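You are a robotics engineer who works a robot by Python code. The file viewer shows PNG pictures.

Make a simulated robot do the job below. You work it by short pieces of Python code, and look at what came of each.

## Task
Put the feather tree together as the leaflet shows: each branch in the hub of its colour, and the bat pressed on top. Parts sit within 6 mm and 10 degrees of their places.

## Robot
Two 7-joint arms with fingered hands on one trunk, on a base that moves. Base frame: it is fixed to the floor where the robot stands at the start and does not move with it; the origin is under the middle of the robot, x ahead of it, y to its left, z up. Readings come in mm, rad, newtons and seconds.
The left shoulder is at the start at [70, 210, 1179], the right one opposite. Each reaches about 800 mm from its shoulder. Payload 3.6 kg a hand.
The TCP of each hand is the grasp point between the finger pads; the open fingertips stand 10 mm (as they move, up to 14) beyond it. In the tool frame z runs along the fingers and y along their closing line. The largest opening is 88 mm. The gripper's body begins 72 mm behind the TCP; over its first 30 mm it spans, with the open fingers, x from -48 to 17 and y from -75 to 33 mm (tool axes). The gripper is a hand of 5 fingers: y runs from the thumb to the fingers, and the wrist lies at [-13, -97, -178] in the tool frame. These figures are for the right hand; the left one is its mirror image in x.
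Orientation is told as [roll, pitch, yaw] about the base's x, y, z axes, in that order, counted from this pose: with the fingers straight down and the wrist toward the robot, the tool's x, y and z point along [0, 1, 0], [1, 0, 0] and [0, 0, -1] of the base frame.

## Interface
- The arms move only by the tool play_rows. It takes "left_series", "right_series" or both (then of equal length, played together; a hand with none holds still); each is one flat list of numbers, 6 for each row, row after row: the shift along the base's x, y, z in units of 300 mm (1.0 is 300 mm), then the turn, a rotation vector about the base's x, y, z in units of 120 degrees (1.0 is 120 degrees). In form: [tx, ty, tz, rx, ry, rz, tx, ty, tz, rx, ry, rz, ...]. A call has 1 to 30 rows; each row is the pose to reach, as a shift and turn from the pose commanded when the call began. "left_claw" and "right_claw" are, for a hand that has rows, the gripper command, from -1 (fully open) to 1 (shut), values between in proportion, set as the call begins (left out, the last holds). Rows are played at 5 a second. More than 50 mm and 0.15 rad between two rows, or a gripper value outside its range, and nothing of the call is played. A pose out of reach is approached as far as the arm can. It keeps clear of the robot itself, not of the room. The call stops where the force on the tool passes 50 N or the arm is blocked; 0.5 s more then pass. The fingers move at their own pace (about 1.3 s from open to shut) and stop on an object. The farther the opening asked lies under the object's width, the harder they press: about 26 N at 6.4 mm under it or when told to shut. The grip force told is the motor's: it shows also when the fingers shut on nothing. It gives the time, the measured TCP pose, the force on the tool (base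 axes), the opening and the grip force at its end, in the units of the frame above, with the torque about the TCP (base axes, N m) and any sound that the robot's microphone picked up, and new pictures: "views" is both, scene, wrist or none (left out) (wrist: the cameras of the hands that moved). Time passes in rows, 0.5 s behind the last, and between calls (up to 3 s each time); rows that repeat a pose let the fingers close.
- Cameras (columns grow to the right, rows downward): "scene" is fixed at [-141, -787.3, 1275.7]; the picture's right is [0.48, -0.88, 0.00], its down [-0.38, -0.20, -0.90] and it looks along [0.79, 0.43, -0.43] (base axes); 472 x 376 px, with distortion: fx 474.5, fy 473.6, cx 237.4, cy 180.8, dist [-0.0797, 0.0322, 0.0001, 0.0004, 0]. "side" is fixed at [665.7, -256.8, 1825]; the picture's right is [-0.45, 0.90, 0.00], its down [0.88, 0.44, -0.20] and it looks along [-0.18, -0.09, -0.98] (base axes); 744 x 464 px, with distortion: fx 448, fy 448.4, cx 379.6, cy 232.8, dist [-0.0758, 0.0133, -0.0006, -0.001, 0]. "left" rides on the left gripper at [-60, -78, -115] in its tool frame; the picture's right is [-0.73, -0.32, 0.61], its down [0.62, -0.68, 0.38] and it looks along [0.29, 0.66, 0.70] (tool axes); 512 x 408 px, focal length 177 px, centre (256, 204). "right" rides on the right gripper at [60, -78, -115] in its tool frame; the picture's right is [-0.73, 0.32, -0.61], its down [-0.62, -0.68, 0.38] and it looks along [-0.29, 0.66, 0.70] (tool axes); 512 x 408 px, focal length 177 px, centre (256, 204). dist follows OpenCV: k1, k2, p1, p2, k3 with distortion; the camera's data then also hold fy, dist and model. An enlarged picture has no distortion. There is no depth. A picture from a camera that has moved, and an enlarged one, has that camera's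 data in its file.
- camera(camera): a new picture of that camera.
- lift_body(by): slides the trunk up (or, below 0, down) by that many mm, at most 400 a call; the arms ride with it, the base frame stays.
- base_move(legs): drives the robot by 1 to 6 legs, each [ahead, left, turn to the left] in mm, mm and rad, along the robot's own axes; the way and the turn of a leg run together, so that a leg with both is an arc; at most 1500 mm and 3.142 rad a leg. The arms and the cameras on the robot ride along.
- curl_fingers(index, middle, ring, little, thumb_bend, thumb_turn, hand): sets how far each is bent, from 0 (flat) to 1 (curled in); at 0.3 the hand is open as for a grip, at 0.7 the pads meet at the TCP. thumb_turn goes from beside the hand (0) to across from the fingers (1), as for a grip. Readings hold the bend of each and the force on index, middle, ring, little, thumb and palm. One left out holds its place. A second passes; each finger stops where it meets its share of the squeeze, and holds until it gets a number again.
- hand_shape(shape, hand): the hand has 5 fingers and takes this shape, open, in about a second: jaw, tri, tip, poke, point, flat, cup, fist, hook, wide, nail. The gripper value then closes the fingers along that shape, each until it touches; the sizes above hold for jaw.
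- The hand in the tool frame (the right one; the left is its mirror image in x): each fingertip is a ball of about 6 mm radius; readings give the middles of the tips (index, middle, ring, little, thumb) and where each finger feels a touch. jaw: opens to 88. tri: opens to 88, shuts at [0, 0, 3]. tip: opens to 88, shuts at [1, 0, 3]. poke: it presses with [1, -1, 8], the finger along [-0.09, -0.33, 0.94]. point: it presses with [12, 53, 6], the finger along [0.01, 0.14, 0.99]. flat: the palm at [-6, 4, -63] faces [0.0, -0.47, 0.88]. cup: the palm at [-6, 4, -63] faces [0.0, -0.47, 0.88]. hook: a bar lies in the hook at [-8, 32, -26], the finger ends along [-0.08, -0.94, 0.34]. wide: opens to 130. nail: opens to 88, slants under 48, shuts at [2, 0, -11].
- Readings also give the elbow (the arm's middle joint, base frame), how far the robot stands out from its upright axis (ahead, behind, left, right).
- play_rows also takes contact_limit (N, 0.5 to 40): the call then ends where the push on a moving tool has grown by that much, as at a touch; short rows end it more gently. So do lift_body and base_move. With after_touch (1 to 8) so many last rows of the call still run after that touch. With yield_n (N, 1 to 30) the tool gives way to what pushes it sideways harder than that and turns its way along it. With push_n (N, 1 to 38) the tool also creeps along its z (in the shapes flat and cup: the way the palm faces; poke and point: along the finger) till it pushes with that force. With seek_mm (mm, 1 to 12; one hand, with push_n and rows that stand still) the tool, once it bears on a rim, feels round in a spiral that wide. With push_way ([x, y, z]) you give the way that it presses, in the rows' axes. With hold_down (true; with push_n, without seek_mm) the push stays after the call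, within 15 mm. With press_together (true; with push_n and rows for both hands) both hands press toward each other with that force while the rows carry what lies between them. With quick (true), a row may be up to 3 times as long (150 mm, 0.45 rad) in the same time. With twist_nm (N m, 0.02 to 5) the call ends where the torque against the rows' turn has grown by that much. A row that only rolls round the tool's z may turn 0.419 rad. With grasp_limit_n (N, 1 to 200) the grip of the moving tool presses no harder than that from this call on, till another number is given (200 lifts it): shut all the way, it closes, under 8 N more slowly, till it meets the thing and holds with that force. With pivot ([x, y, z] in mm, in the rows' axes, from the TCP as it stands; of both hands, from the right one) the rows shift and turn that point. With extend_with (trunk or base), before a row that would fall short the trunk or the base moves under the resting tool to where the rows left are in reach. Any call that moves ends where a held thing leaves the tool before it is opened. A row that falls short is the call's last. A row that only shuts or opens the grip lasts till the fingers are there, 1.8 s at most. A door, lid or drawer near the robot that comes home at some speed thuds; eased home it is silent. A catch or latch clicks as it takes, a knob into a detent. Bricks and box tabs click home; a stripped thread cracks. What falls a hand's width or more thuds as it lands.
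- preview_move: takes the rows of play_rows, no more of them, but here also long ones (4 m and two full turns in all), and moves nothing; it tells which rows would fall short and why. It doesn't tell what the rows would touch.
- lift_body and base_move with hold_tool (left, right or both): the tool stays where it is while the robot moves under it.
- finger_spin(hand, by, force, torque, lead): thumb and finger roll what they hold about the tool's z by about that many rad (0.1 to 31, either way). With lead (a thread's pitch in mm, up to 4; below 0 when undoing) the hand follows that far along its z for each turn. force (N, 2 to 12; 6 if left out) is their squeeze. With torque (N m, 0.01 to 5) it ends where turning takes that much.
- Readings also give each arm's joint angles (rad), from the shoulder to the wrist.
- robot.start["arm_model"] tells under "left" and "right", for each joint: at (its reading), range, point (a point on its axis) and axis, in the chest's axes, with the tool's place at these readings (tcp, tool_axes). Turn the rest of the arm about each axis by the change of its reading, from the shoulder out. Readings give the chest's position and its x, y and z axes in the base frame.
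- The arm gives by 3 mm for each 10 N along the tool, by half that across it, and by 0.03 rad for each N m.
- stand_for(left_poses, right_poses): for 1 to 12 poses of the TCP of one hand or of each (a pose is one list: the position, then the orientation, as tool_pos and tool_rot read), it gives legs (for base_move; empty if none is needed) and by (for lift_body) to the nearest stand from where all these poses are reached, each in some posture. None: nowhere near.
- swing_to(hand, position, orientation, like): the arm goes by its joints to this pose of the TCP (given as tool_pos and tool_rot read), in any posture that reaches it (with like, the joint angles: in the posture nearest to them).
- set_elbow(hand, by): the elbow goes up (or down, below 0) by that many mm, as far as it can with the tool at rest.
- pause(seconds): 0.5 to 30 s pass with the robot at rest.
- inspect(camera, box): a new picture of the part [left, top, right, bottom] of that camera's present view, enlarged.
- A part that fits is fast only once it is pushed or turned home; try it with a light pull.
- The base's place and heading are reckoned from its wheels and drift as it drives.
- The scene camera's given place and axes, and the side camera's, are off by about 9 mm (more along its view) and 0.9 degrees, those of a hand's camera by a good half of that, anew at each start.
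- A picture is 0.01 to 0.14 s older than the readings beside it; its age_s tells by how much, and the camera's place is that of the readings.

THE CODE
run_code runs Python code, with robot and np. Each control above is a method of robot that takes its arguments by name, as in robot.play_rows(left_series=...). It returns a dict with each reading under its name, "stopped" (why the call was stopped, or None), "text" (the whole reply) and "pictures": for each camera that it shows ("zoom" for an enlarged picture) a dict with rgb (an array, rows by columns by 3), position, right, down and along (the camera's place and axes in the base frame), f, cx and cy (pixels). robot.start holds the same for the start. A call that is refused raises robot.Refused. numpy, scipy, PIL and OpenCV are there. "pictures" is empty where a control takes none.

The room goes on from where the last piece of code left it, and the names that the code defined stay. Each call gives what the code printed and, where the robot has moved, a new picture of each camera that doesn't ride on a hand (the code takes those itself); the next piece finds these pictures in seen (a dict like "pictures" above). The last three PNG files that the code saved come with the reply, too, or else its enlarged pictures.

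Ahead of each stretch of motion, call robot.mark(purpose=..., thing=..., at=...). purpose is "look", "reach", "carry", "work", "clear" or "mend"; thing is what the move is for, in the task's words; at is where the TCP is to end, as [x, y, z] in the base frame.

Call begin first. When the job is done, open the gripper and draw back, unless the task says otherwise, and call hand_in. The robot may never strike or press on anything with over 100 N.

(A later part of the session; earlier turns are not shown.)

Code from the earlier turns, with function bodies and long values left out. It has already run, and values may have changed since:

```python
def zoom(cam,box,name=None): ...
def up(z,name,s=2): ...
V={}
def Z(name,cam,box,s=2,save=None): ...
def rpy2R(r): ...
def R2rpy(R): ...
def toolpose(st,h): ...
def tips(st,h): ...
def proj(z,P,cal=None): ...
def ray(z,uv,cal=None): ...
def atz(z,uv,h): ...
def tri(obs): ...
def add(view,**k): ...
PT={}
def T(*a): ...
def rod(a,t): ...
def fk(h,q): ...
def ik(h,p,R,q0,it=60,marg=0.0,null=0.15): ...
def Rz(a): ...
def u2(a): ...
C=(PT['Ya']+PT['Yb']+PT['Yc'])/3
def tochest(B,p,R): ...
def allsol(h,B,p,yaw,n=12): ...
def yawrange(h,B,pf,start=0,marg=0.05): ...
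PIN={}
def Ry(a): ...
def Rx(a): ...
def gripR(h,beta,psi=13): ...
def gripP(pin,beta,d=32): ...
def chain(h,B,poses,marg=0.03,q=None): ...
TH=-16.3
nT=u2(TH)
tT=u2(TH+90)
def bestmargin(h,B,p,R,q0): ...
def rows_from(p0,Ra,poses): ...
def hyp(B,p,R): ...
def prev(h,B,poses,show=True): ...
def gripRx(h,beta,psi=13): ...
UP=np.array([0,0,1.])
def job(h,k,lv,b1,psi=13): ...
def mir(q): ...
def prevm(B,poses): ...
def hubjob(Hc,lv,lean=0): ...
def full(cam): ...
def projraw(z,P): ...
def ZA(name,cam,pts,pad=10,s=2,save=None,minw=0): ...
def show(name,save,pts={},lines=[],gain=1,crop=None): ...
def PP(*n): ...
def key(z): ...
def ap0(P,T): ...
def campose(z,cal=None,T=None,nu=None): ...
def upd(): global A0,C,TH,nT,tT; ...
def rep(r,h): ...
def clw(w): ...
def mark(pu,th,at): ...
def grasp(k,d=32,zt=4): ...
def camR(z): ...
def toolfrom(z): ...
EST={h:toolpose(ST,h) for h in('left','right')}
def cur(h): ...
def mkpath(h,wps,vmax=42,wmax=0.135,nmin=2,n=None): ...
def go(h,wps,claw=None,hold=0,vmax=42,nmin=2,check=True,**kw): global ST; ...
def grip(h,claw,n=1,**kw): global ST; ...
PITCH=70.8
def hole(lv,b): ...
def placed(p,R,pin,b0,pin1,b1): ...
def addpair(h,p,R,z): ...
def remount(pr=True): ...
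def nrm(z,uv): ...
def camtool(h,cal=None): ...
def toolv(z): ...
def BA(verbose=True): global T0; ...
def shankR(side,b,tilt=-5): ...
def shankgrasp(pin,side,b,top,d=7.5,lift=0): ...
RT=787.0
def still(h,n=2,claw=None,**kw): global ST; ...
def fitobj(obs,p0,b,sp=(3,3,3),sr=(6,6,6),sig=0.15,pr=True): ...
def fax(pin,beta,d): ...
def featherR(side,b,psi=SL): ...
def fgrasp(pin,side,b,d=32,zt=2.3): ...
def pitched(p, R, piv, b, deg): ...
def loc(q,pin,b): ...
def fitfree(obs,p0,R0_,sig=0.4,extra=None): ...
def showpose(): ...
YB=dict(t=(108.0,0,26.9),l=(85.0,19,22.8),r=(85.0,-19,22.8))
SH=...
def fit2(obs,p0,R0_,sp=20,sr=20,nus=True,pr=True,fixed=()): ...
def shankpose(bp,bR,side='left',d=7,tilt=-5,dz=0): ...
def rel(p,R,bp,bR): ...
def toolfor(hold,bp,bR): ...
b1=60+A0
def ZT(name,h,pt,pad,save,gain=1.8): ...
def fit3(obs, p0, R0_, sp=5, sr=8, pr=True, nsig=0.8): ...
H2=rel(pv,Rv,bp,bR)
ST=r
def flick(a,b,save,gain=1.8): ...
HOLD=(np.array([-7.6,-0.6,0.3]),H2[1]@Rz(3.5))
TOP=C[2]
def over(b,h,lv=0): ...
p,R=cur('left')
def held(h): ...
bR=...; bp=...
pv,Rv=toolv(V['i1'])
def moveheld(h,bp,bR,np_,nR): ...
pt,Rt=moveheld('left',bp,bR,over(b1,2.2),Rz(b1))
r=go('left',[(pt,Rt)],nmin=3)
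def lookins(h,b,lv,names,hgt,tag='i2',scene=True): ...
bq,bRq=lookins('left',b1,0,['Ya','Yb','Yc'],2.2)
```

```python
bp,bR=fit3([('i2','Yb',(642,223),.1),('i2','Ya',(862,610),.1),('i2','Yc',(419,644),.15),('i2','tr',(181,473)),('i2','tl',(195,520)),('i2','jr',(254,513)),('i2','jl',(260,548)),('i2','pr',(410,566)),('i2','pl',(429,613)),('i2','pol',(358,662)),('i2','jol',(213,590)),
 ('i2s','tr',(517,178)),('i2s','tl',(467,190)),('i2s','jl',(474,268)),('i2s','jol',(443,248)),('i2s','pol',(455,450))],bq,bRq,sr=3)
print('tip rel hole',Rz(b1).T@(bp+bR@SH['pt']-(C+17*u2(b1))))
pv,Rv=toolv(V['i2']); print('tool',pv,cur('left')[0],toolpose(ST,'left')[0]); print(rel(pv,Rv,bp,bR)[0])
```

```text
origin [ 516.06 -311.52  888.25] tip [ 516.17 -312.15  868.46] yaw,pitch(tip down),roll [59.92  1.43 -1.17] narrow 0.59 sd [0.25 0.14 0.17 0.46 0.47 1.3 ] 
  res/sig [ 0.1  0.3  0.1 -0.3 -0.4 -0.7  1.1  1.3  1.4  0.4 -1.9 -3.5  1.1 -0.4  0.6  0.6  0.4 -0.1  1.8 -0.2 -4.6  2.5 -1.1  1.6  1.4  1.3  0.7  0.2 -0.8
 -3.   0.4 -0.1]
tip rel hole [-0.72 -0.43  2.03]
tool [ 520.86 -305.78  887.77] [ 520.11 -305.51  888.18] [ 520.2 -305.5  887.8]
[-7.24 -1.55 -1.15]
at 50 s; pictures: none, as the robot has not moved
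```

```python
p,R=cur('left'); corr=Rz(b1)@np.array([0.5,0.3,0])
mark('carry','yellow branch',p+corr-11.5*UP)
r=go('left',[(p+corr-1.5*UP,R,1.5),(p+corr-11.5*UP,R,2.5)],hold=2,contact_limit=4)
print(r['left_fingertips'],r.get('left_touch'),r.get('left_mean force'))
bq,bRq=lookins('left',b1,0,['Ya','Yb','Yc'],-9)
```

```text
left t 52.0 pos [ 521.9 -304.9  876.7] rot [  4.2  -5.2 -27.6] F [-0.6, -0.3, 1.7] Tq [0.01, 0.03, 0.01] w 1.6 g 8.1 ff [3.3, 3.4, 0.1, 0.0, 7.4, 0.1] q [1.606, 0.571, -2.091, 2.178, 0.494, -1.241, 1.738]  
   > left joints allow a turn about the tool's z of: [1.047, -1.571]
   rows 9 reading-target [1.8 0.  0. ] [ 0.3   0.43 -0.05]
[[-7.4, 5.3, 3.4], [7.0, 4.9, 2.8], [22.1, -3.7, -55.0], [31.1, -4.9, -60.5], [-0.4, -6.9, 2.6]] [[-7.1, 1.0, 2.1], [7.3, 1.1, 2.8], None, None, [-0.4, -3.2, 2.1]] [-1.22, -0.07, 2.0]
at 52 s; pictures: scene, side, b.png, a.png
```

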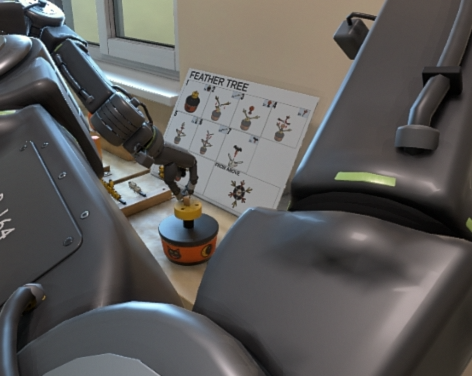

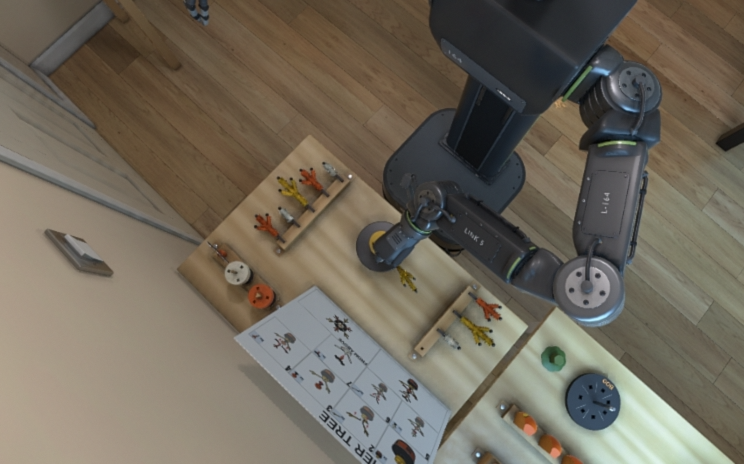

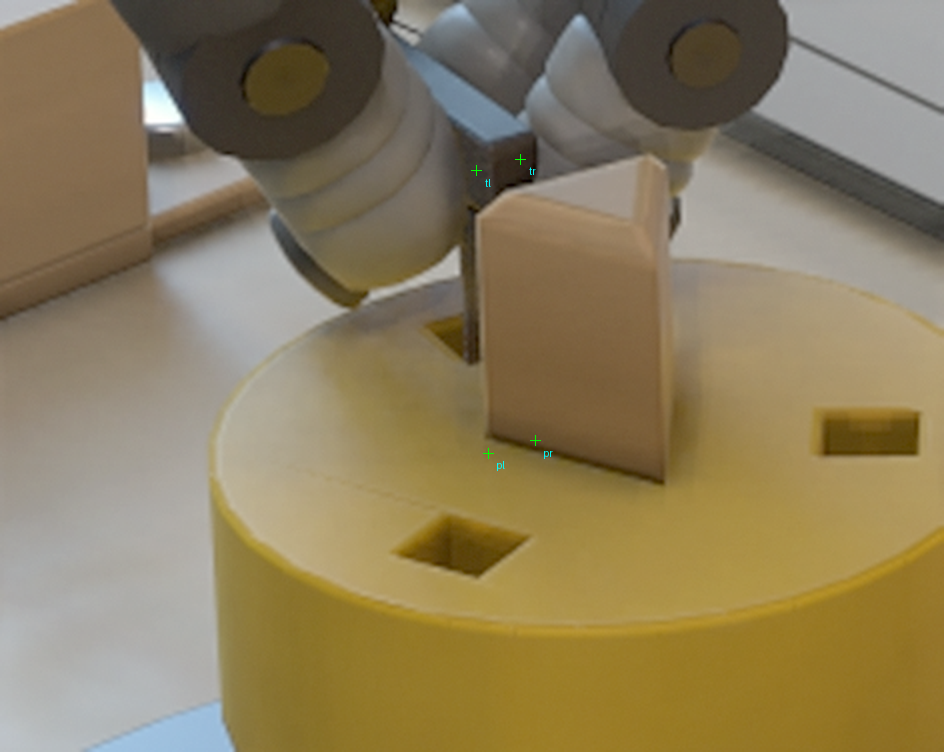

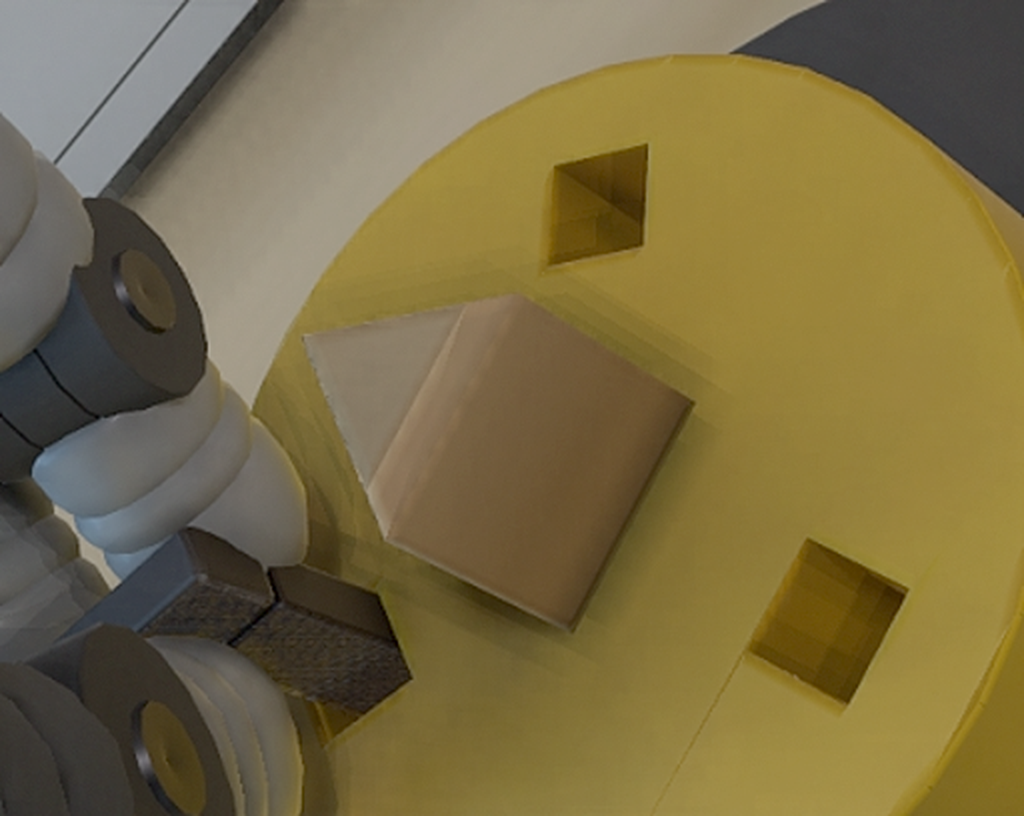

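```python
p,R=cur('left')
r=go('left',[(p+np.array([-1.2,0,-2.5]),R)],nmin=2,contact_limit=4)
mark('clear','yellow branch',p)
r=still('left',1,claw=clw(12))
bq,bRq=lookins('left',b1,0,['Ya','Yb','Yc'],-12)
```

```text
left t 52.8 pos [ 521.6 -304.3  876.1] rot [  4.2  -5.4 -27.5] F [1.3, 0.1, 4.7] Tq [0.03, 0.02, 0.0] w 2.2 g 8.4 ff [4.0, 4.3, 0.1, 0.1, 12.3, 0.0] q [1.599, 0.571, -2.093, 2.18, 0.487, -1.244, 1.742]  
   > left joints allow a turn about the tool's z of: [1.047, -1.571]
   rows 2 reading-target [2.7 0.6 1.9] [ 0.14  0.25 -0.  ]
left t 55.0 pos [ 521.7 -304.7  876.3] rot [  4.2  -5.4 -27.6] F [0.7, -0.2, 2.6] Tq [0.04, 0.04, -0.01] w 13.2 g 0.2 ff [0.1, 0.0, 0.0, 0.0, 2.4, 0.0] q [1.6, 0.569, -2.091, 2.18, 0.489, -1.244, 1.74]  
   > left joints allow a turn about the tool's z of: [1.047, -1.571]
   tips [[-6.7, 10.5, 3.4], [6.4, 10.8, 2.7], [22.1, -3.7, -55.0], [31.1, -4.9, -60.5], [0.1, -10.9, 1.9]] touch [None, None, None, None, [-2.3, -12.7, 9.2]] meanF [0.66, 0.02, 2.01]
at 55 s; pictures: scene, side, b.png, a.png
```

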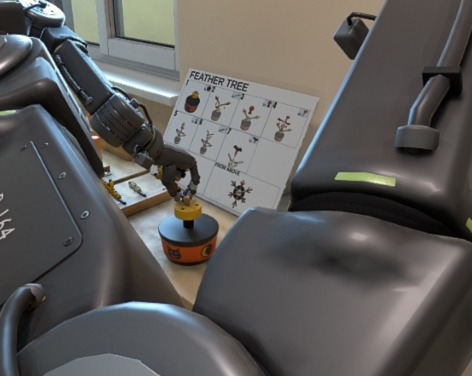

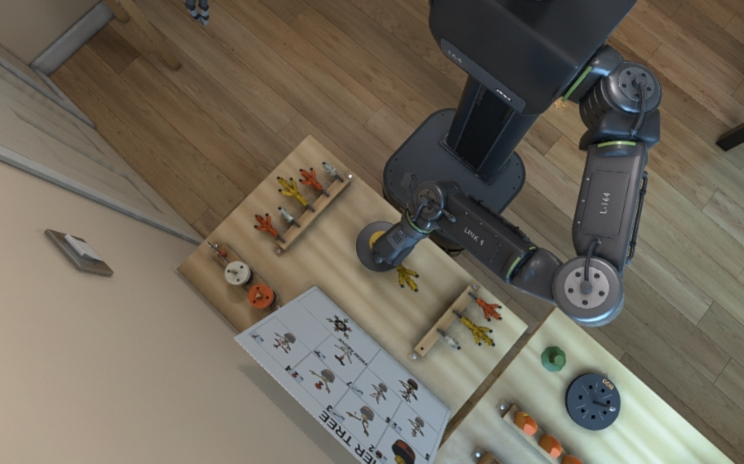

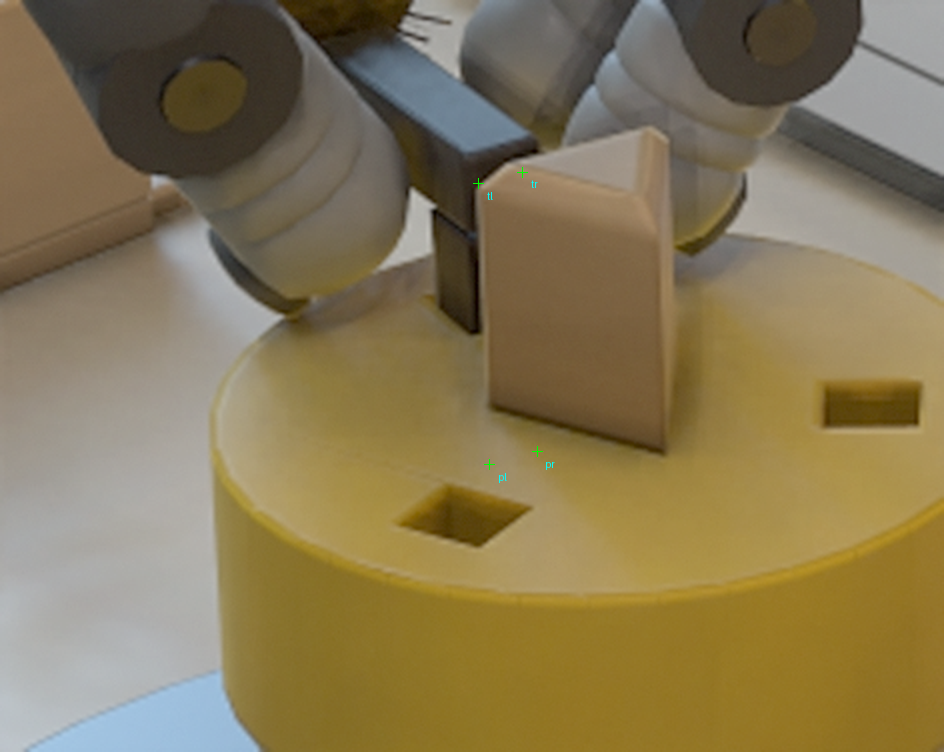

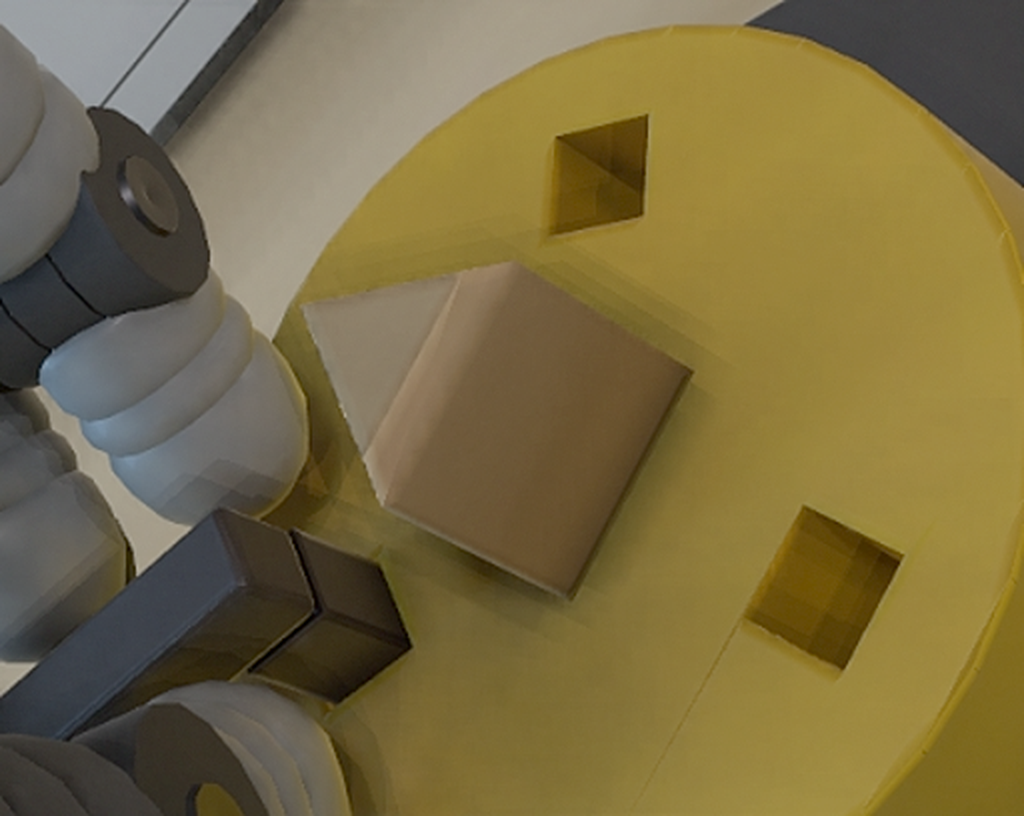

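```python
EST['left']=(np.array([520.3,-305.2,874.6]),cur('left')[1])
p,R=cur('left')
def presspose(b,lv,R,h): 
    q=C+(17+6.5)*u2(b)-1.5*R[:,1]; q[2]=TOP+PITCH*lv+h; return q
mark('work','yellow branch',presspose(b1,0,R,15))
r=go('left',[(presspose(b1,0,R,24),R)],nmin=3)
r=go('left',[(presspose(b1,0,R,23),R,1),(presspose(b1,0,R,13.5),R,2.4)],claw=1,hold=1,contact_limit=3)
print(r['left_fingertips'],r.get('left_touch'))
bq,bRq=lookins('left',b1,0,['Ya','Yb','Yc'],-16.2)
```

```text
left t 56.3 pos [ 517.4 -306.5  890.3] rot [  4.2  -5.4 -27.6] F [0.8, 0.4, -1.2] Tq [0.0, 0.0, 0.02] w 11.5 g 0.1 ff [0.0, 0.0, 0.0, 0.0, 0.1, 0.0] q [1.627, 0.578, -2.068, 2.211, 0.527, -1.267, 1.728]  
   > left joints allow a turn about the tool's z of: [1.047, -1.571]
   rows 3 reading-target [-0.6 -1.6 -0.1] [ 0.14  0.25 -0.11]
left t 58.5 pos [ 518.9 -305.5  886.1] rot [  4.2  -5.4 -27.6] F [-0.7, -1.1, 0.1] Tq [-0.02, -0.03, 0.02] w 0.2 g 7.3 ff [0.0, 0.1, 0.1, 0.0, 0.0, 0.0] q [1.613, 0.579, -2.068, 2.206, 0.513, -1.265, 1.726] STOP stopped in row 6 (left hand): the force on the tool changed by as much as was asked; the commanded pose now lies on the row's line, as far along as the tool got
   > left joints allow a turn about the tool's z of: [1.047, -1.571]
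   > stopped in row 6 (left hand): the force on the tool changed by as much as was asked; the commanded pose now lies on the row's line, as far along as the tool got
   rows 8 reading-target [ 0.9 -0.6  6.2] [ 0.14  0.25 -0.11]
[[-6.7, 2.8, 3.7], [8.2, 0.3, 3.1], [20.6, -5.4, -53.0], [31.9, -5.1, -58.2], [-1.0, -3.6, 2.0]] None
at 59 s; pictures: scene, side, b.png, a.png
```

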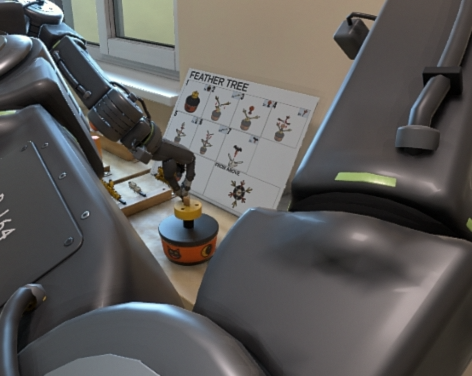

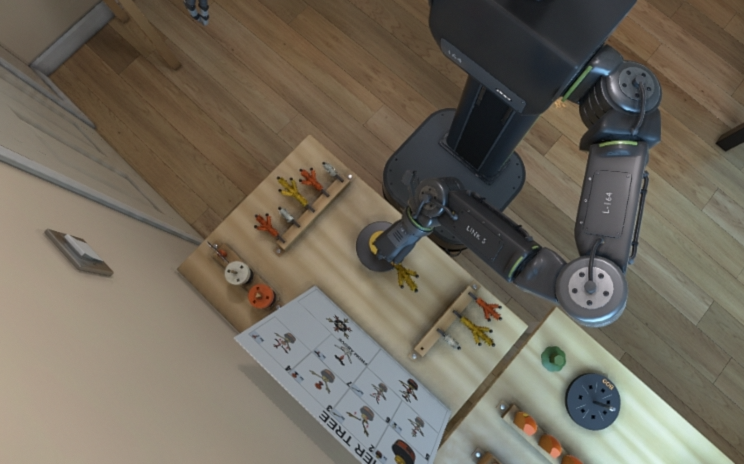

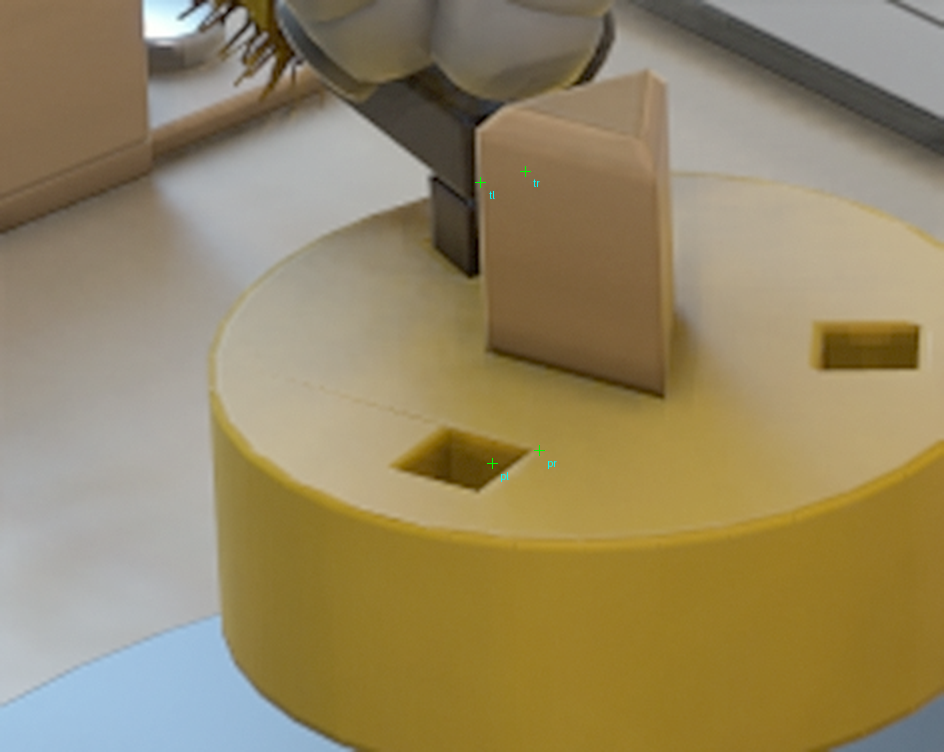

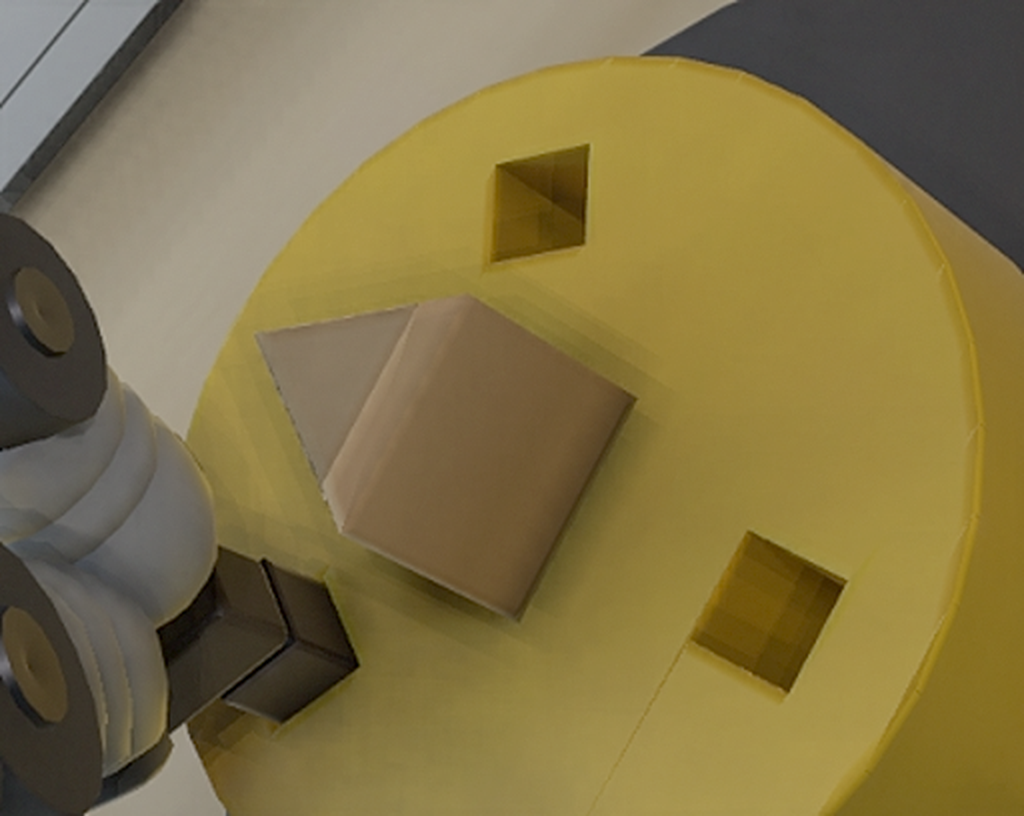

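```python
EST['left']=(toolpose(ST,'left')[0],cur('left')[1]); p,R=cur('left')
ix=np.array([-7,2.8,3.3])
_,R4=pitched(p,R,p,b1,-14)
def ixpose(b,lv,R,h,ix,d=-0.3): 
    q=C+(17+d)*u2(b); q[2]=TOP+PITCH*lv+h; return q-R@ix
print(p+R@ix, ixpose(b1,0,R4,17,ix)+R4@ix)
r=go('left',[(ixpose(b1,0,R4,18.5,ix),R4),(ixpose(b1,0,R4,10.3,ix),R4,2.2)],hold=1,contact_limit=4)
print(r['left_fingertips'],r.get('left_touch'))
bq,bRq=lookins('left',b1,0,['Ya','Yb','Yc'],-16.2)
```

```text
[ 518.56 -312.93  882.58] [ 515.99 -311.57  883.43]
left t 60.5 pos [ 513.8 -305.   884.1] rot [ 18.3  -5.8 -29.1] F [0.2, -0.9, 2.8] Tq [-0.03, 0.0, 0.0] w 0.2 g 7.9 ff [0.0, 0.0, 0.0, 0.0, 0.0, 0.0] q [1.836, 0.253, -2.328, 2.164, 0.651, -1.34, 1.908]  
   > left joints allow a turn about the tool's z of: [1.047, -1.396]
   rows 9 reading-target [-2.   0.1  2.3] [-0.09 -0.23 -0.13]
[[-6.7, 2.8, 3.7], [8.2, 0.3, 3.1], [20.3, -3.0, -55.6], [31.1, -4.4, -59.3], [-0.7, -2.8, 2.1]] None
at 61 s; pictures: scene, side, b.png, a.png
```

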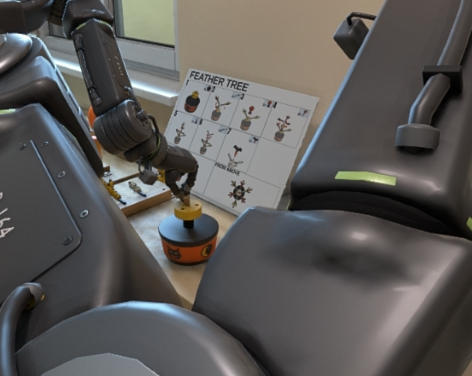

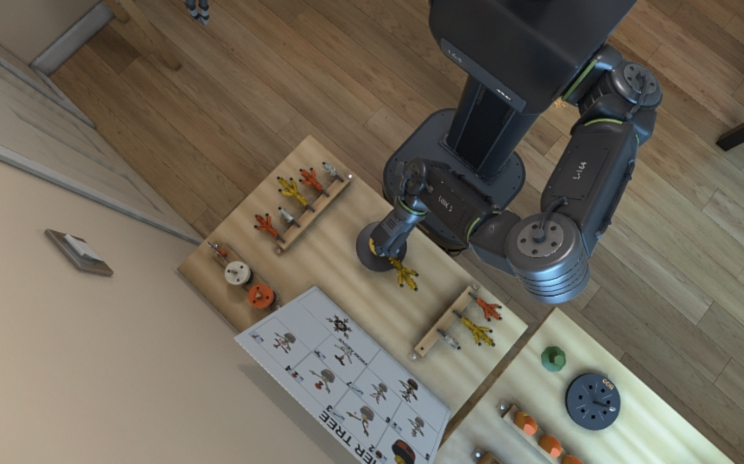

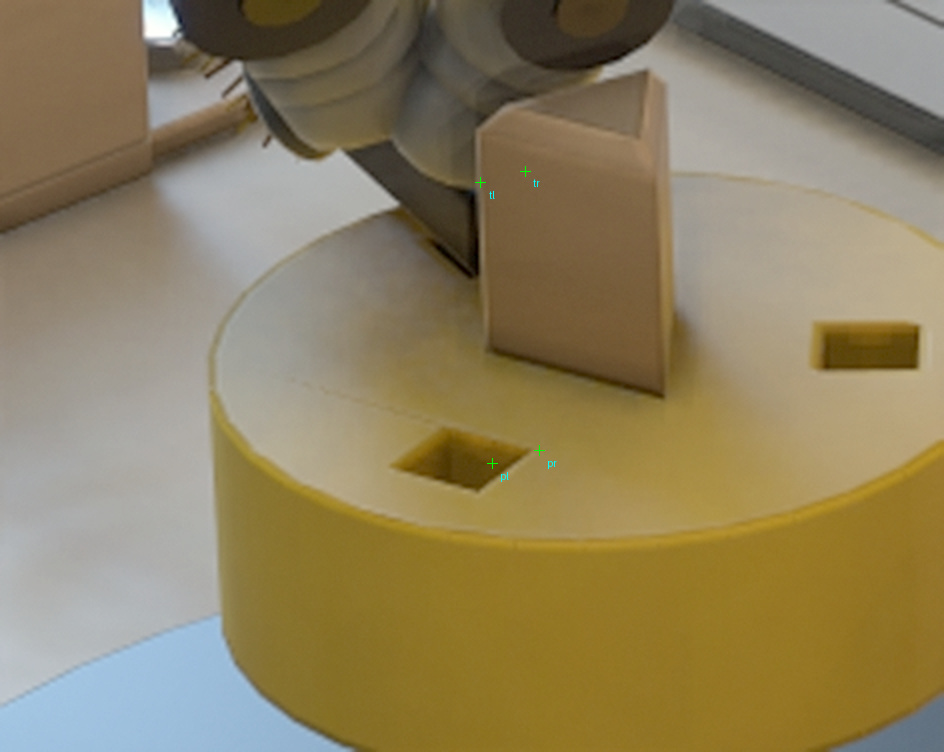

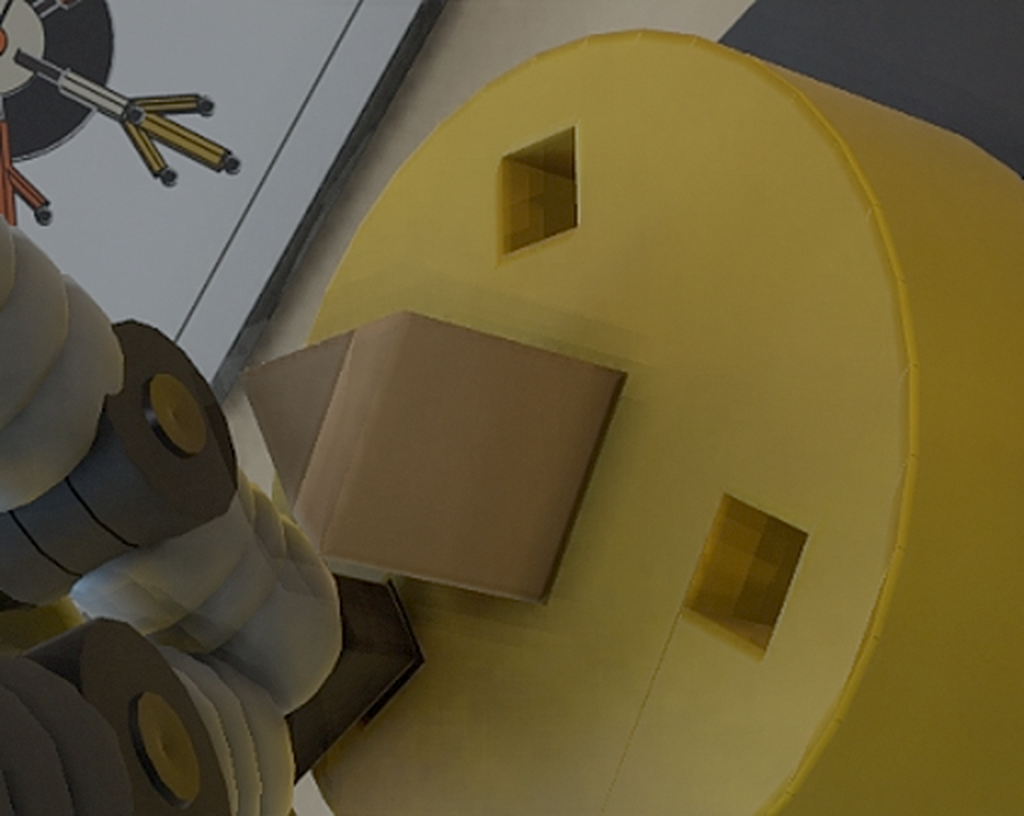

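```python
EST['left']=(np.array([514.5,-305.0,882.8]),cur('left')[1]); p,R=cur('left')
b0=TH+90; pin2=PIN['L2']+0.5*nT+0.3*tT
gR=gripR('left',b0,0); gp=pin2+6*tT; gp[2]=RT
mark('reach','yellow branch',gp)
r=go('left',[(p+22*UP,R,14),(np.array([545,-200,905]),gR),(gp+48*UP,gR)])
r=robot.hand_shape(shape='nail',hand='left'); ST=r; rep(r,'left'); print(r['left_fingertips'],r['left_bend'])
ZA('h2','left',PP('L2n','L1t','L1f','L3t')+[PIN['L2'],PIN['L1'],PIN['L3']],14,2); show('h2','a.png',{**{k:PT[k] for k in('L2t','L2f','L2n','L3t','L1t','L1f')},'p2':pin2+2.7*UP},gain=1.3)
ZA('c1','scene',[C,C+110*u2(61)+20*UP],12,2); show('c1','b.png',{k:PT[k] for k in('Ya','Yb')},gain=1.4)
print(toolv(V['h2'])[0]-cur('left')[0])
```

```text
left t 63.5 pos [ 569.6 -107.9  834.7] rot [  0.1  -0.2 -15.8] F [-0.2, 0.4, -0.2] Tq [0.04, 0.02, -0.02] w 0.2 g 8.3 ff [0.1, 0.0, 0.0, 0.1, 0.1, 0.0] q [1.559, 1.197, -2.168, 2.15, 0.445, -0.871, 1.489]  
   > left joints allow a turn about the tool's z of: [0.524, -1.745]
   rows 12 reading-target [ 2.6  0.6 -0.3] [ 0.05 -0.25  0.16]
left t 64.4 pos [ 569.4 -108.1  834.7] rot [  0.1  -0.2 -15.8] F [0.4, -0.2, -1.1] Tq [0.02, 0.02, 0.01] w 79.5 g 0.0 ff [0.1, 0.1, 0.0, 0.0, 0.0, 0.0] q [1.557, 1.196, -2.168, 2.152, 0.445, -0.871, 1.489]  
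[[-2.1, 45.6, 3.2], [7.5, -3.8, -36.5], [21.2, -6.2, -49.9], [30.9, -5.9, -55.0], [0.3, -46.5, 1.1]] [0.33, 0.91, 0.98, 0.98, 0.34, 0.98]
[ 1.78  0.81 -1.55]
at 65 s; pictures: scene, side, a.png, b.png
```

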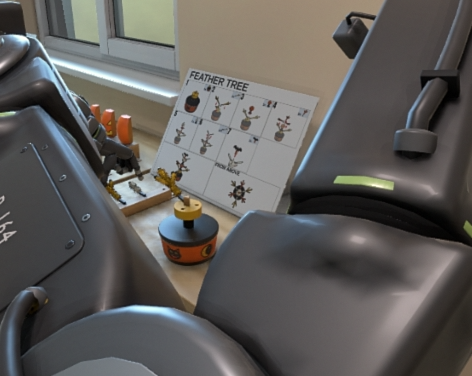

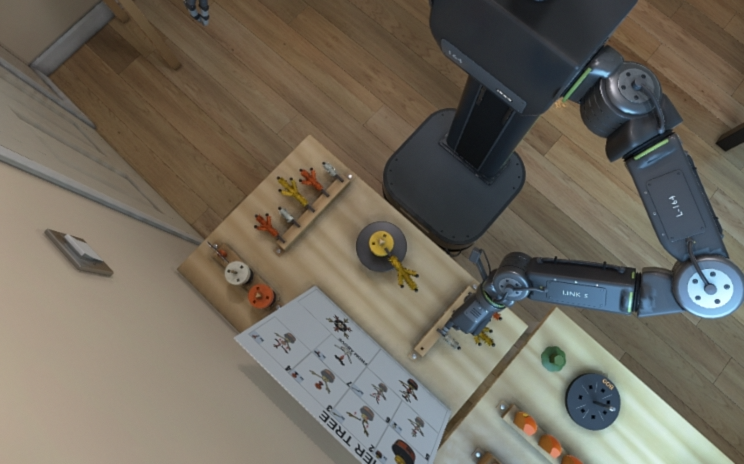

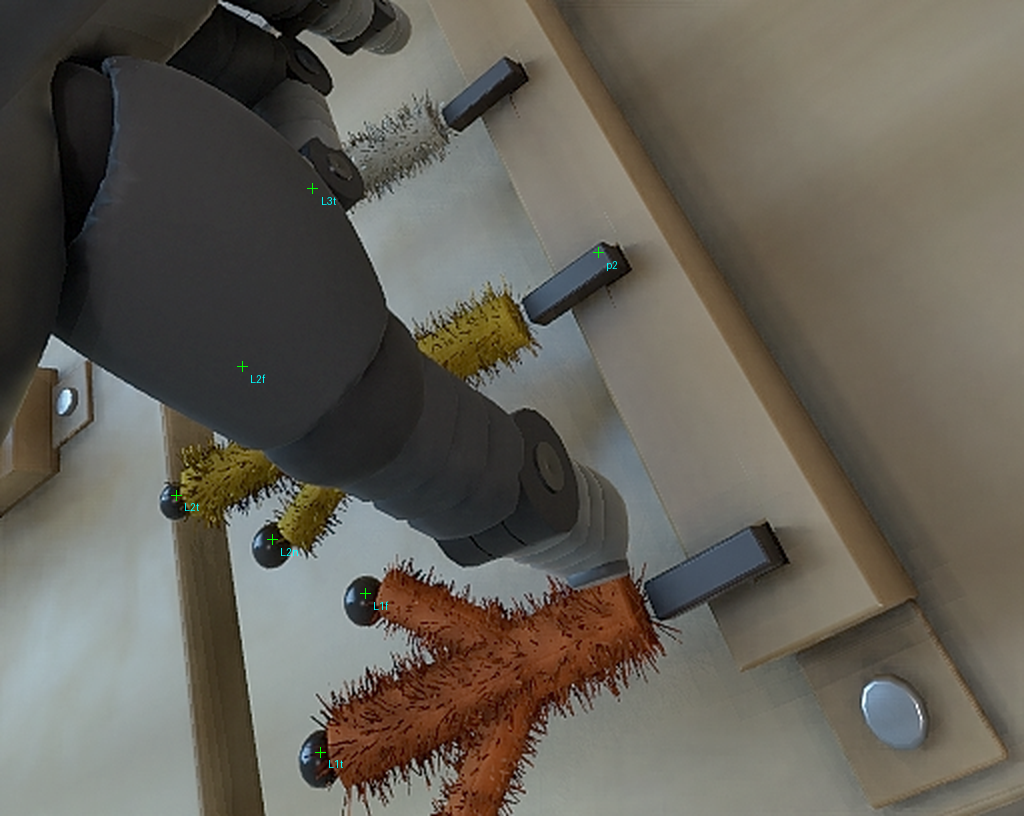

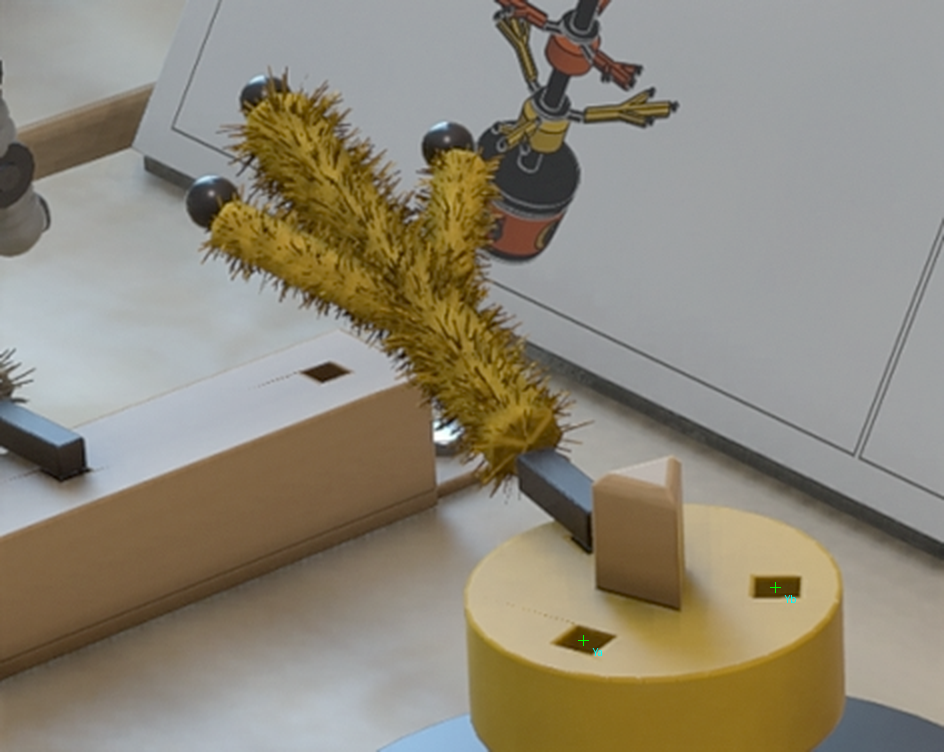

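```python
def rest(k): return np.r_[PIN[k][:2],RT+3.7],Rz(TH+(90 if k[0]=='L' else -90))@Ry(1.6)
bp,bR=fit2([('h2','L2n',(272,546)),('h2','L1f',(365,601)),('h2','L2t',(175,501)),('h2','L1t',(318,758)),('h2','tr',(601,241)),('h2','tl',(614,263)),('h2','fr',(523,299)),('h2','fl',(532,322))],*rest('L2'),sp=np.array([1,1,.15]),sr=0.5)
print(loc(bp,PIN['L2'],b0))
pv,Rv=toolv(V['h2']); print(pv,toolpose(ST,'left')[0],cur('left')[0])
EST['left']=(pv,cur('left')[1])
gp=bp+6*tT; gp[2]=RT+10
r=go('left',[(gp+25*UP,gR,10),(gp,gR,10)],claw=clw(16))
print(r['left_fingertips'],r['left_bend'],tips(ST,'left')[[0,4]])
ZT('g1n','left',(-3,0,0),36,'a.png')
ZA('g1ns','scene',[bp+5*UP],16,2); show('g1ns','b.png',gain=1.6)
print(toolv(V['g1n'])[0]-gp)
```

```text
origin [ 565.12 -114.29  790.71] yaw,pitch(tip down),roll [74.46  1.8  -0.04] sd [0.22 0.28 0.15 0.5  0.45 0.37] 
  res/sig [-0.8 -0.3 -0.7 -0.9  0.3 -0.3  1.2  1.1  1.2  0.8 -0.5 -0.1 -0.5  0.5 -0.1 -1.1]
[ 0.26 -0.29  0.09]
[ 569.26 -108.69  833.75] [ 569.4 -108.1  834.7] [ 566.97 -108.54  835.  ]
left t 66.5 pos [ 566.7 -107.4  795.9] rot [  0.1  -0.2 -15.8] F [-0.1, 0.3, -0.5] Tq [-0.02, -0.02, 0.0] w 20.7 g 4.5 ff [0.1, 0.1, 0.1, 0.1, 0.0, 0.0] q [1.438, 1.15, -2.157, 2.084, 0.321, -0.838, 1.583]  
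   > left joints allow a turn about the tool's z of: [0.698, -1.745]
   rows 6 reading-target [-0.1  1.1 -1.1] [ 0.05 -0.25  0.16]
[[-1.8, 15.6, -10.2], [7.1, -2.3, -39.0], [21.9, -6.3, -47.5], [31.2, -6.5, -52.2], [-1.6, -16.9, -10.3]] [0.72, 0.93, 0.95, 0.96, 0.5, 1.0] [[ 581.18 -113.38  806.16]
 [ 549.96 -104.36  806.13]]
[-1.7   0.88 -0.25]
at 67 s; pictures: scene, side, a.png, b.png
```

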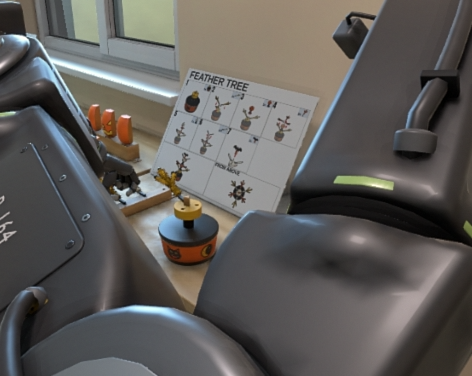

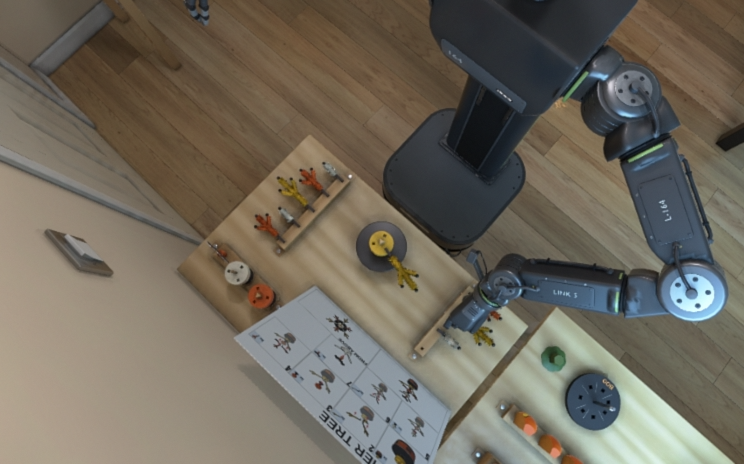

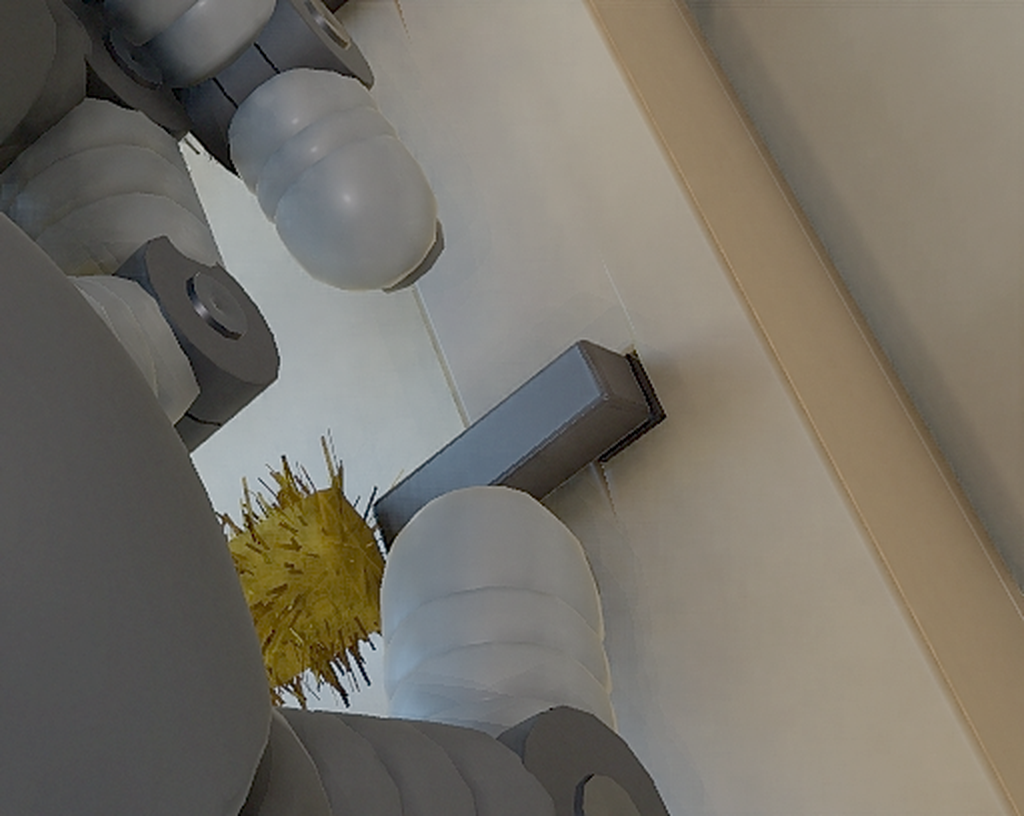

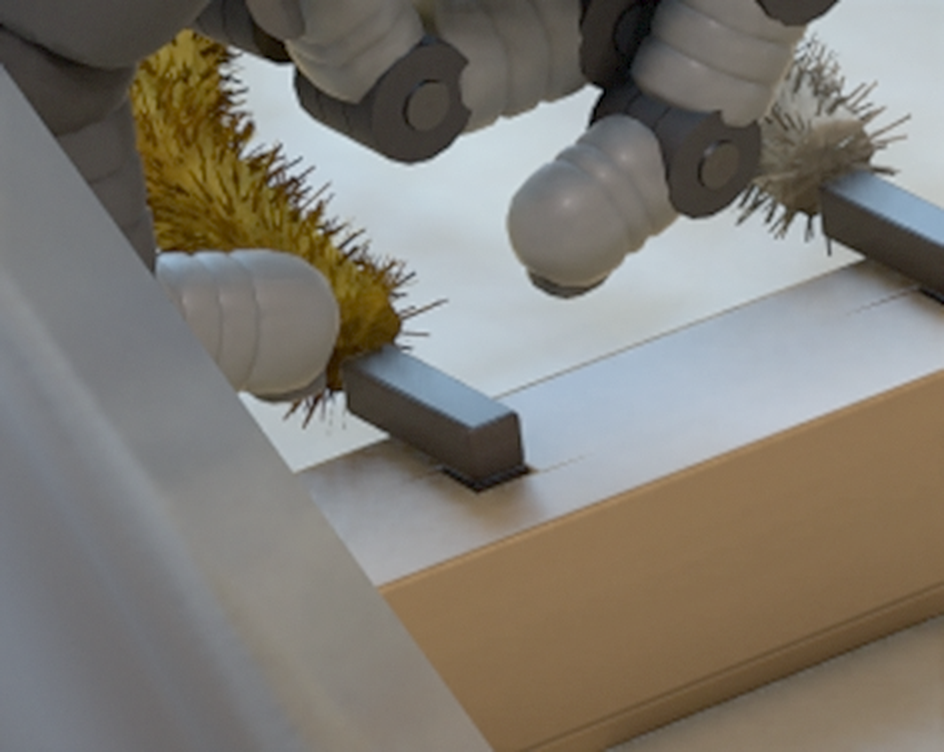

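```python
p,R=cur('left')
r=go('left',[(p+np.array([0.8,-0.3,-10]),R)],vmax=5)
r=still('left',3,push_n=3,push_way=[0,0,-1]); print(tips(ST,'left')[[0,4]])
r=still('left',2,claw=1,push_n=3,push_way=[0,0,-1],grasp_limit_n=5); print(tips(ST,'left')[[0,4]])
ZT('g1n','left',(-3,0,-5),36,'a.png')
ZA('g1ns','scene',[bp+5*UP],16,2); show('g1ns','b.png',gain=1.6)
```

```text
left t 67.6 pos [ 565.  -107.6  786.1] rot [  0.1  -0.1 -15.6] F [0.3, -0.1, -0.2] Tq [0.01, 0.0, -0.01] w 16.1 g 0.0 ff [0.0, 0.0, 0.1, 0.0, 0.0, 0.0] q [1.407, 1.134, -2.15, 2.059, 0.293, -0.829, 1.606]  
   > left joints allow a turn about the tool's z of: [0.698, -1.745]
   rows 4 reading-target [-2.6  1.2 -0.9] [ 0.02 -0.13  0.28]
left t 68.6 pos [ 566.5 -107.9  783.9] rot [  0.1  -0.2 -15.8] F [1.1, 0.2, 1.4] Tq [0.01, -0.01, 0.0] w 16.1 g 0.2 ff [0.0, 0.1, 0.0, 0.0, 0.0, 0.1] q [1.398, 1.131, -2.149, 2.053, 0.284, -0.826, 1.611]  
   > left joints allow a turn about the tool's z of: [0.698, -1.745]
   tips [[-1.8, 14.3, -11.2], [7.1, -2.3, -39.0], [20.7, -5.8, -45.6], [31.2, -6.5, -52.2], [-2.8, -14.3, -11.2]] touch None meanF [0.05, -0.01, -0.16]
[[ 579.73 -113.51  795.16]
 [ 551.93 -106.71  795.04]]
left t 70.2 pos [ 565.5 -106.9  782.6] rot [  0.1  -0.2 -15.8] F [1.1, 0.4, 1.6] Tq [-0.01, 0.05, 0.0] w 2.9 g 4.9 ff [4.2, 0.0, 0.1, 0.1, 3.6, 0.1] q [1.393, 1.126, -2.147, 2.047, 0.283, -0.824, 1.614]  
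   > left joints allow a turn about the tool's z of: [0.698, -1.745]
   tips [[-2.9, 7.2, -10.1], [7.0, -3.6, -44.0], [20.7, -5.6, -49.6], [30.3, -6.9, -54.9], [-2.3, -7.0, -12.3]] touch [[-0.5, 2.7, -8.5], None, None, None, [-0.5, -3.1, -7.9]] meanF [0.58, -0.06, 0.67]
[[ 571.6  -111.64  792.73]
 [ 558.09 -107.21  794.87]]
at 70 s; pictures: scene, side, a.png, b.png
```

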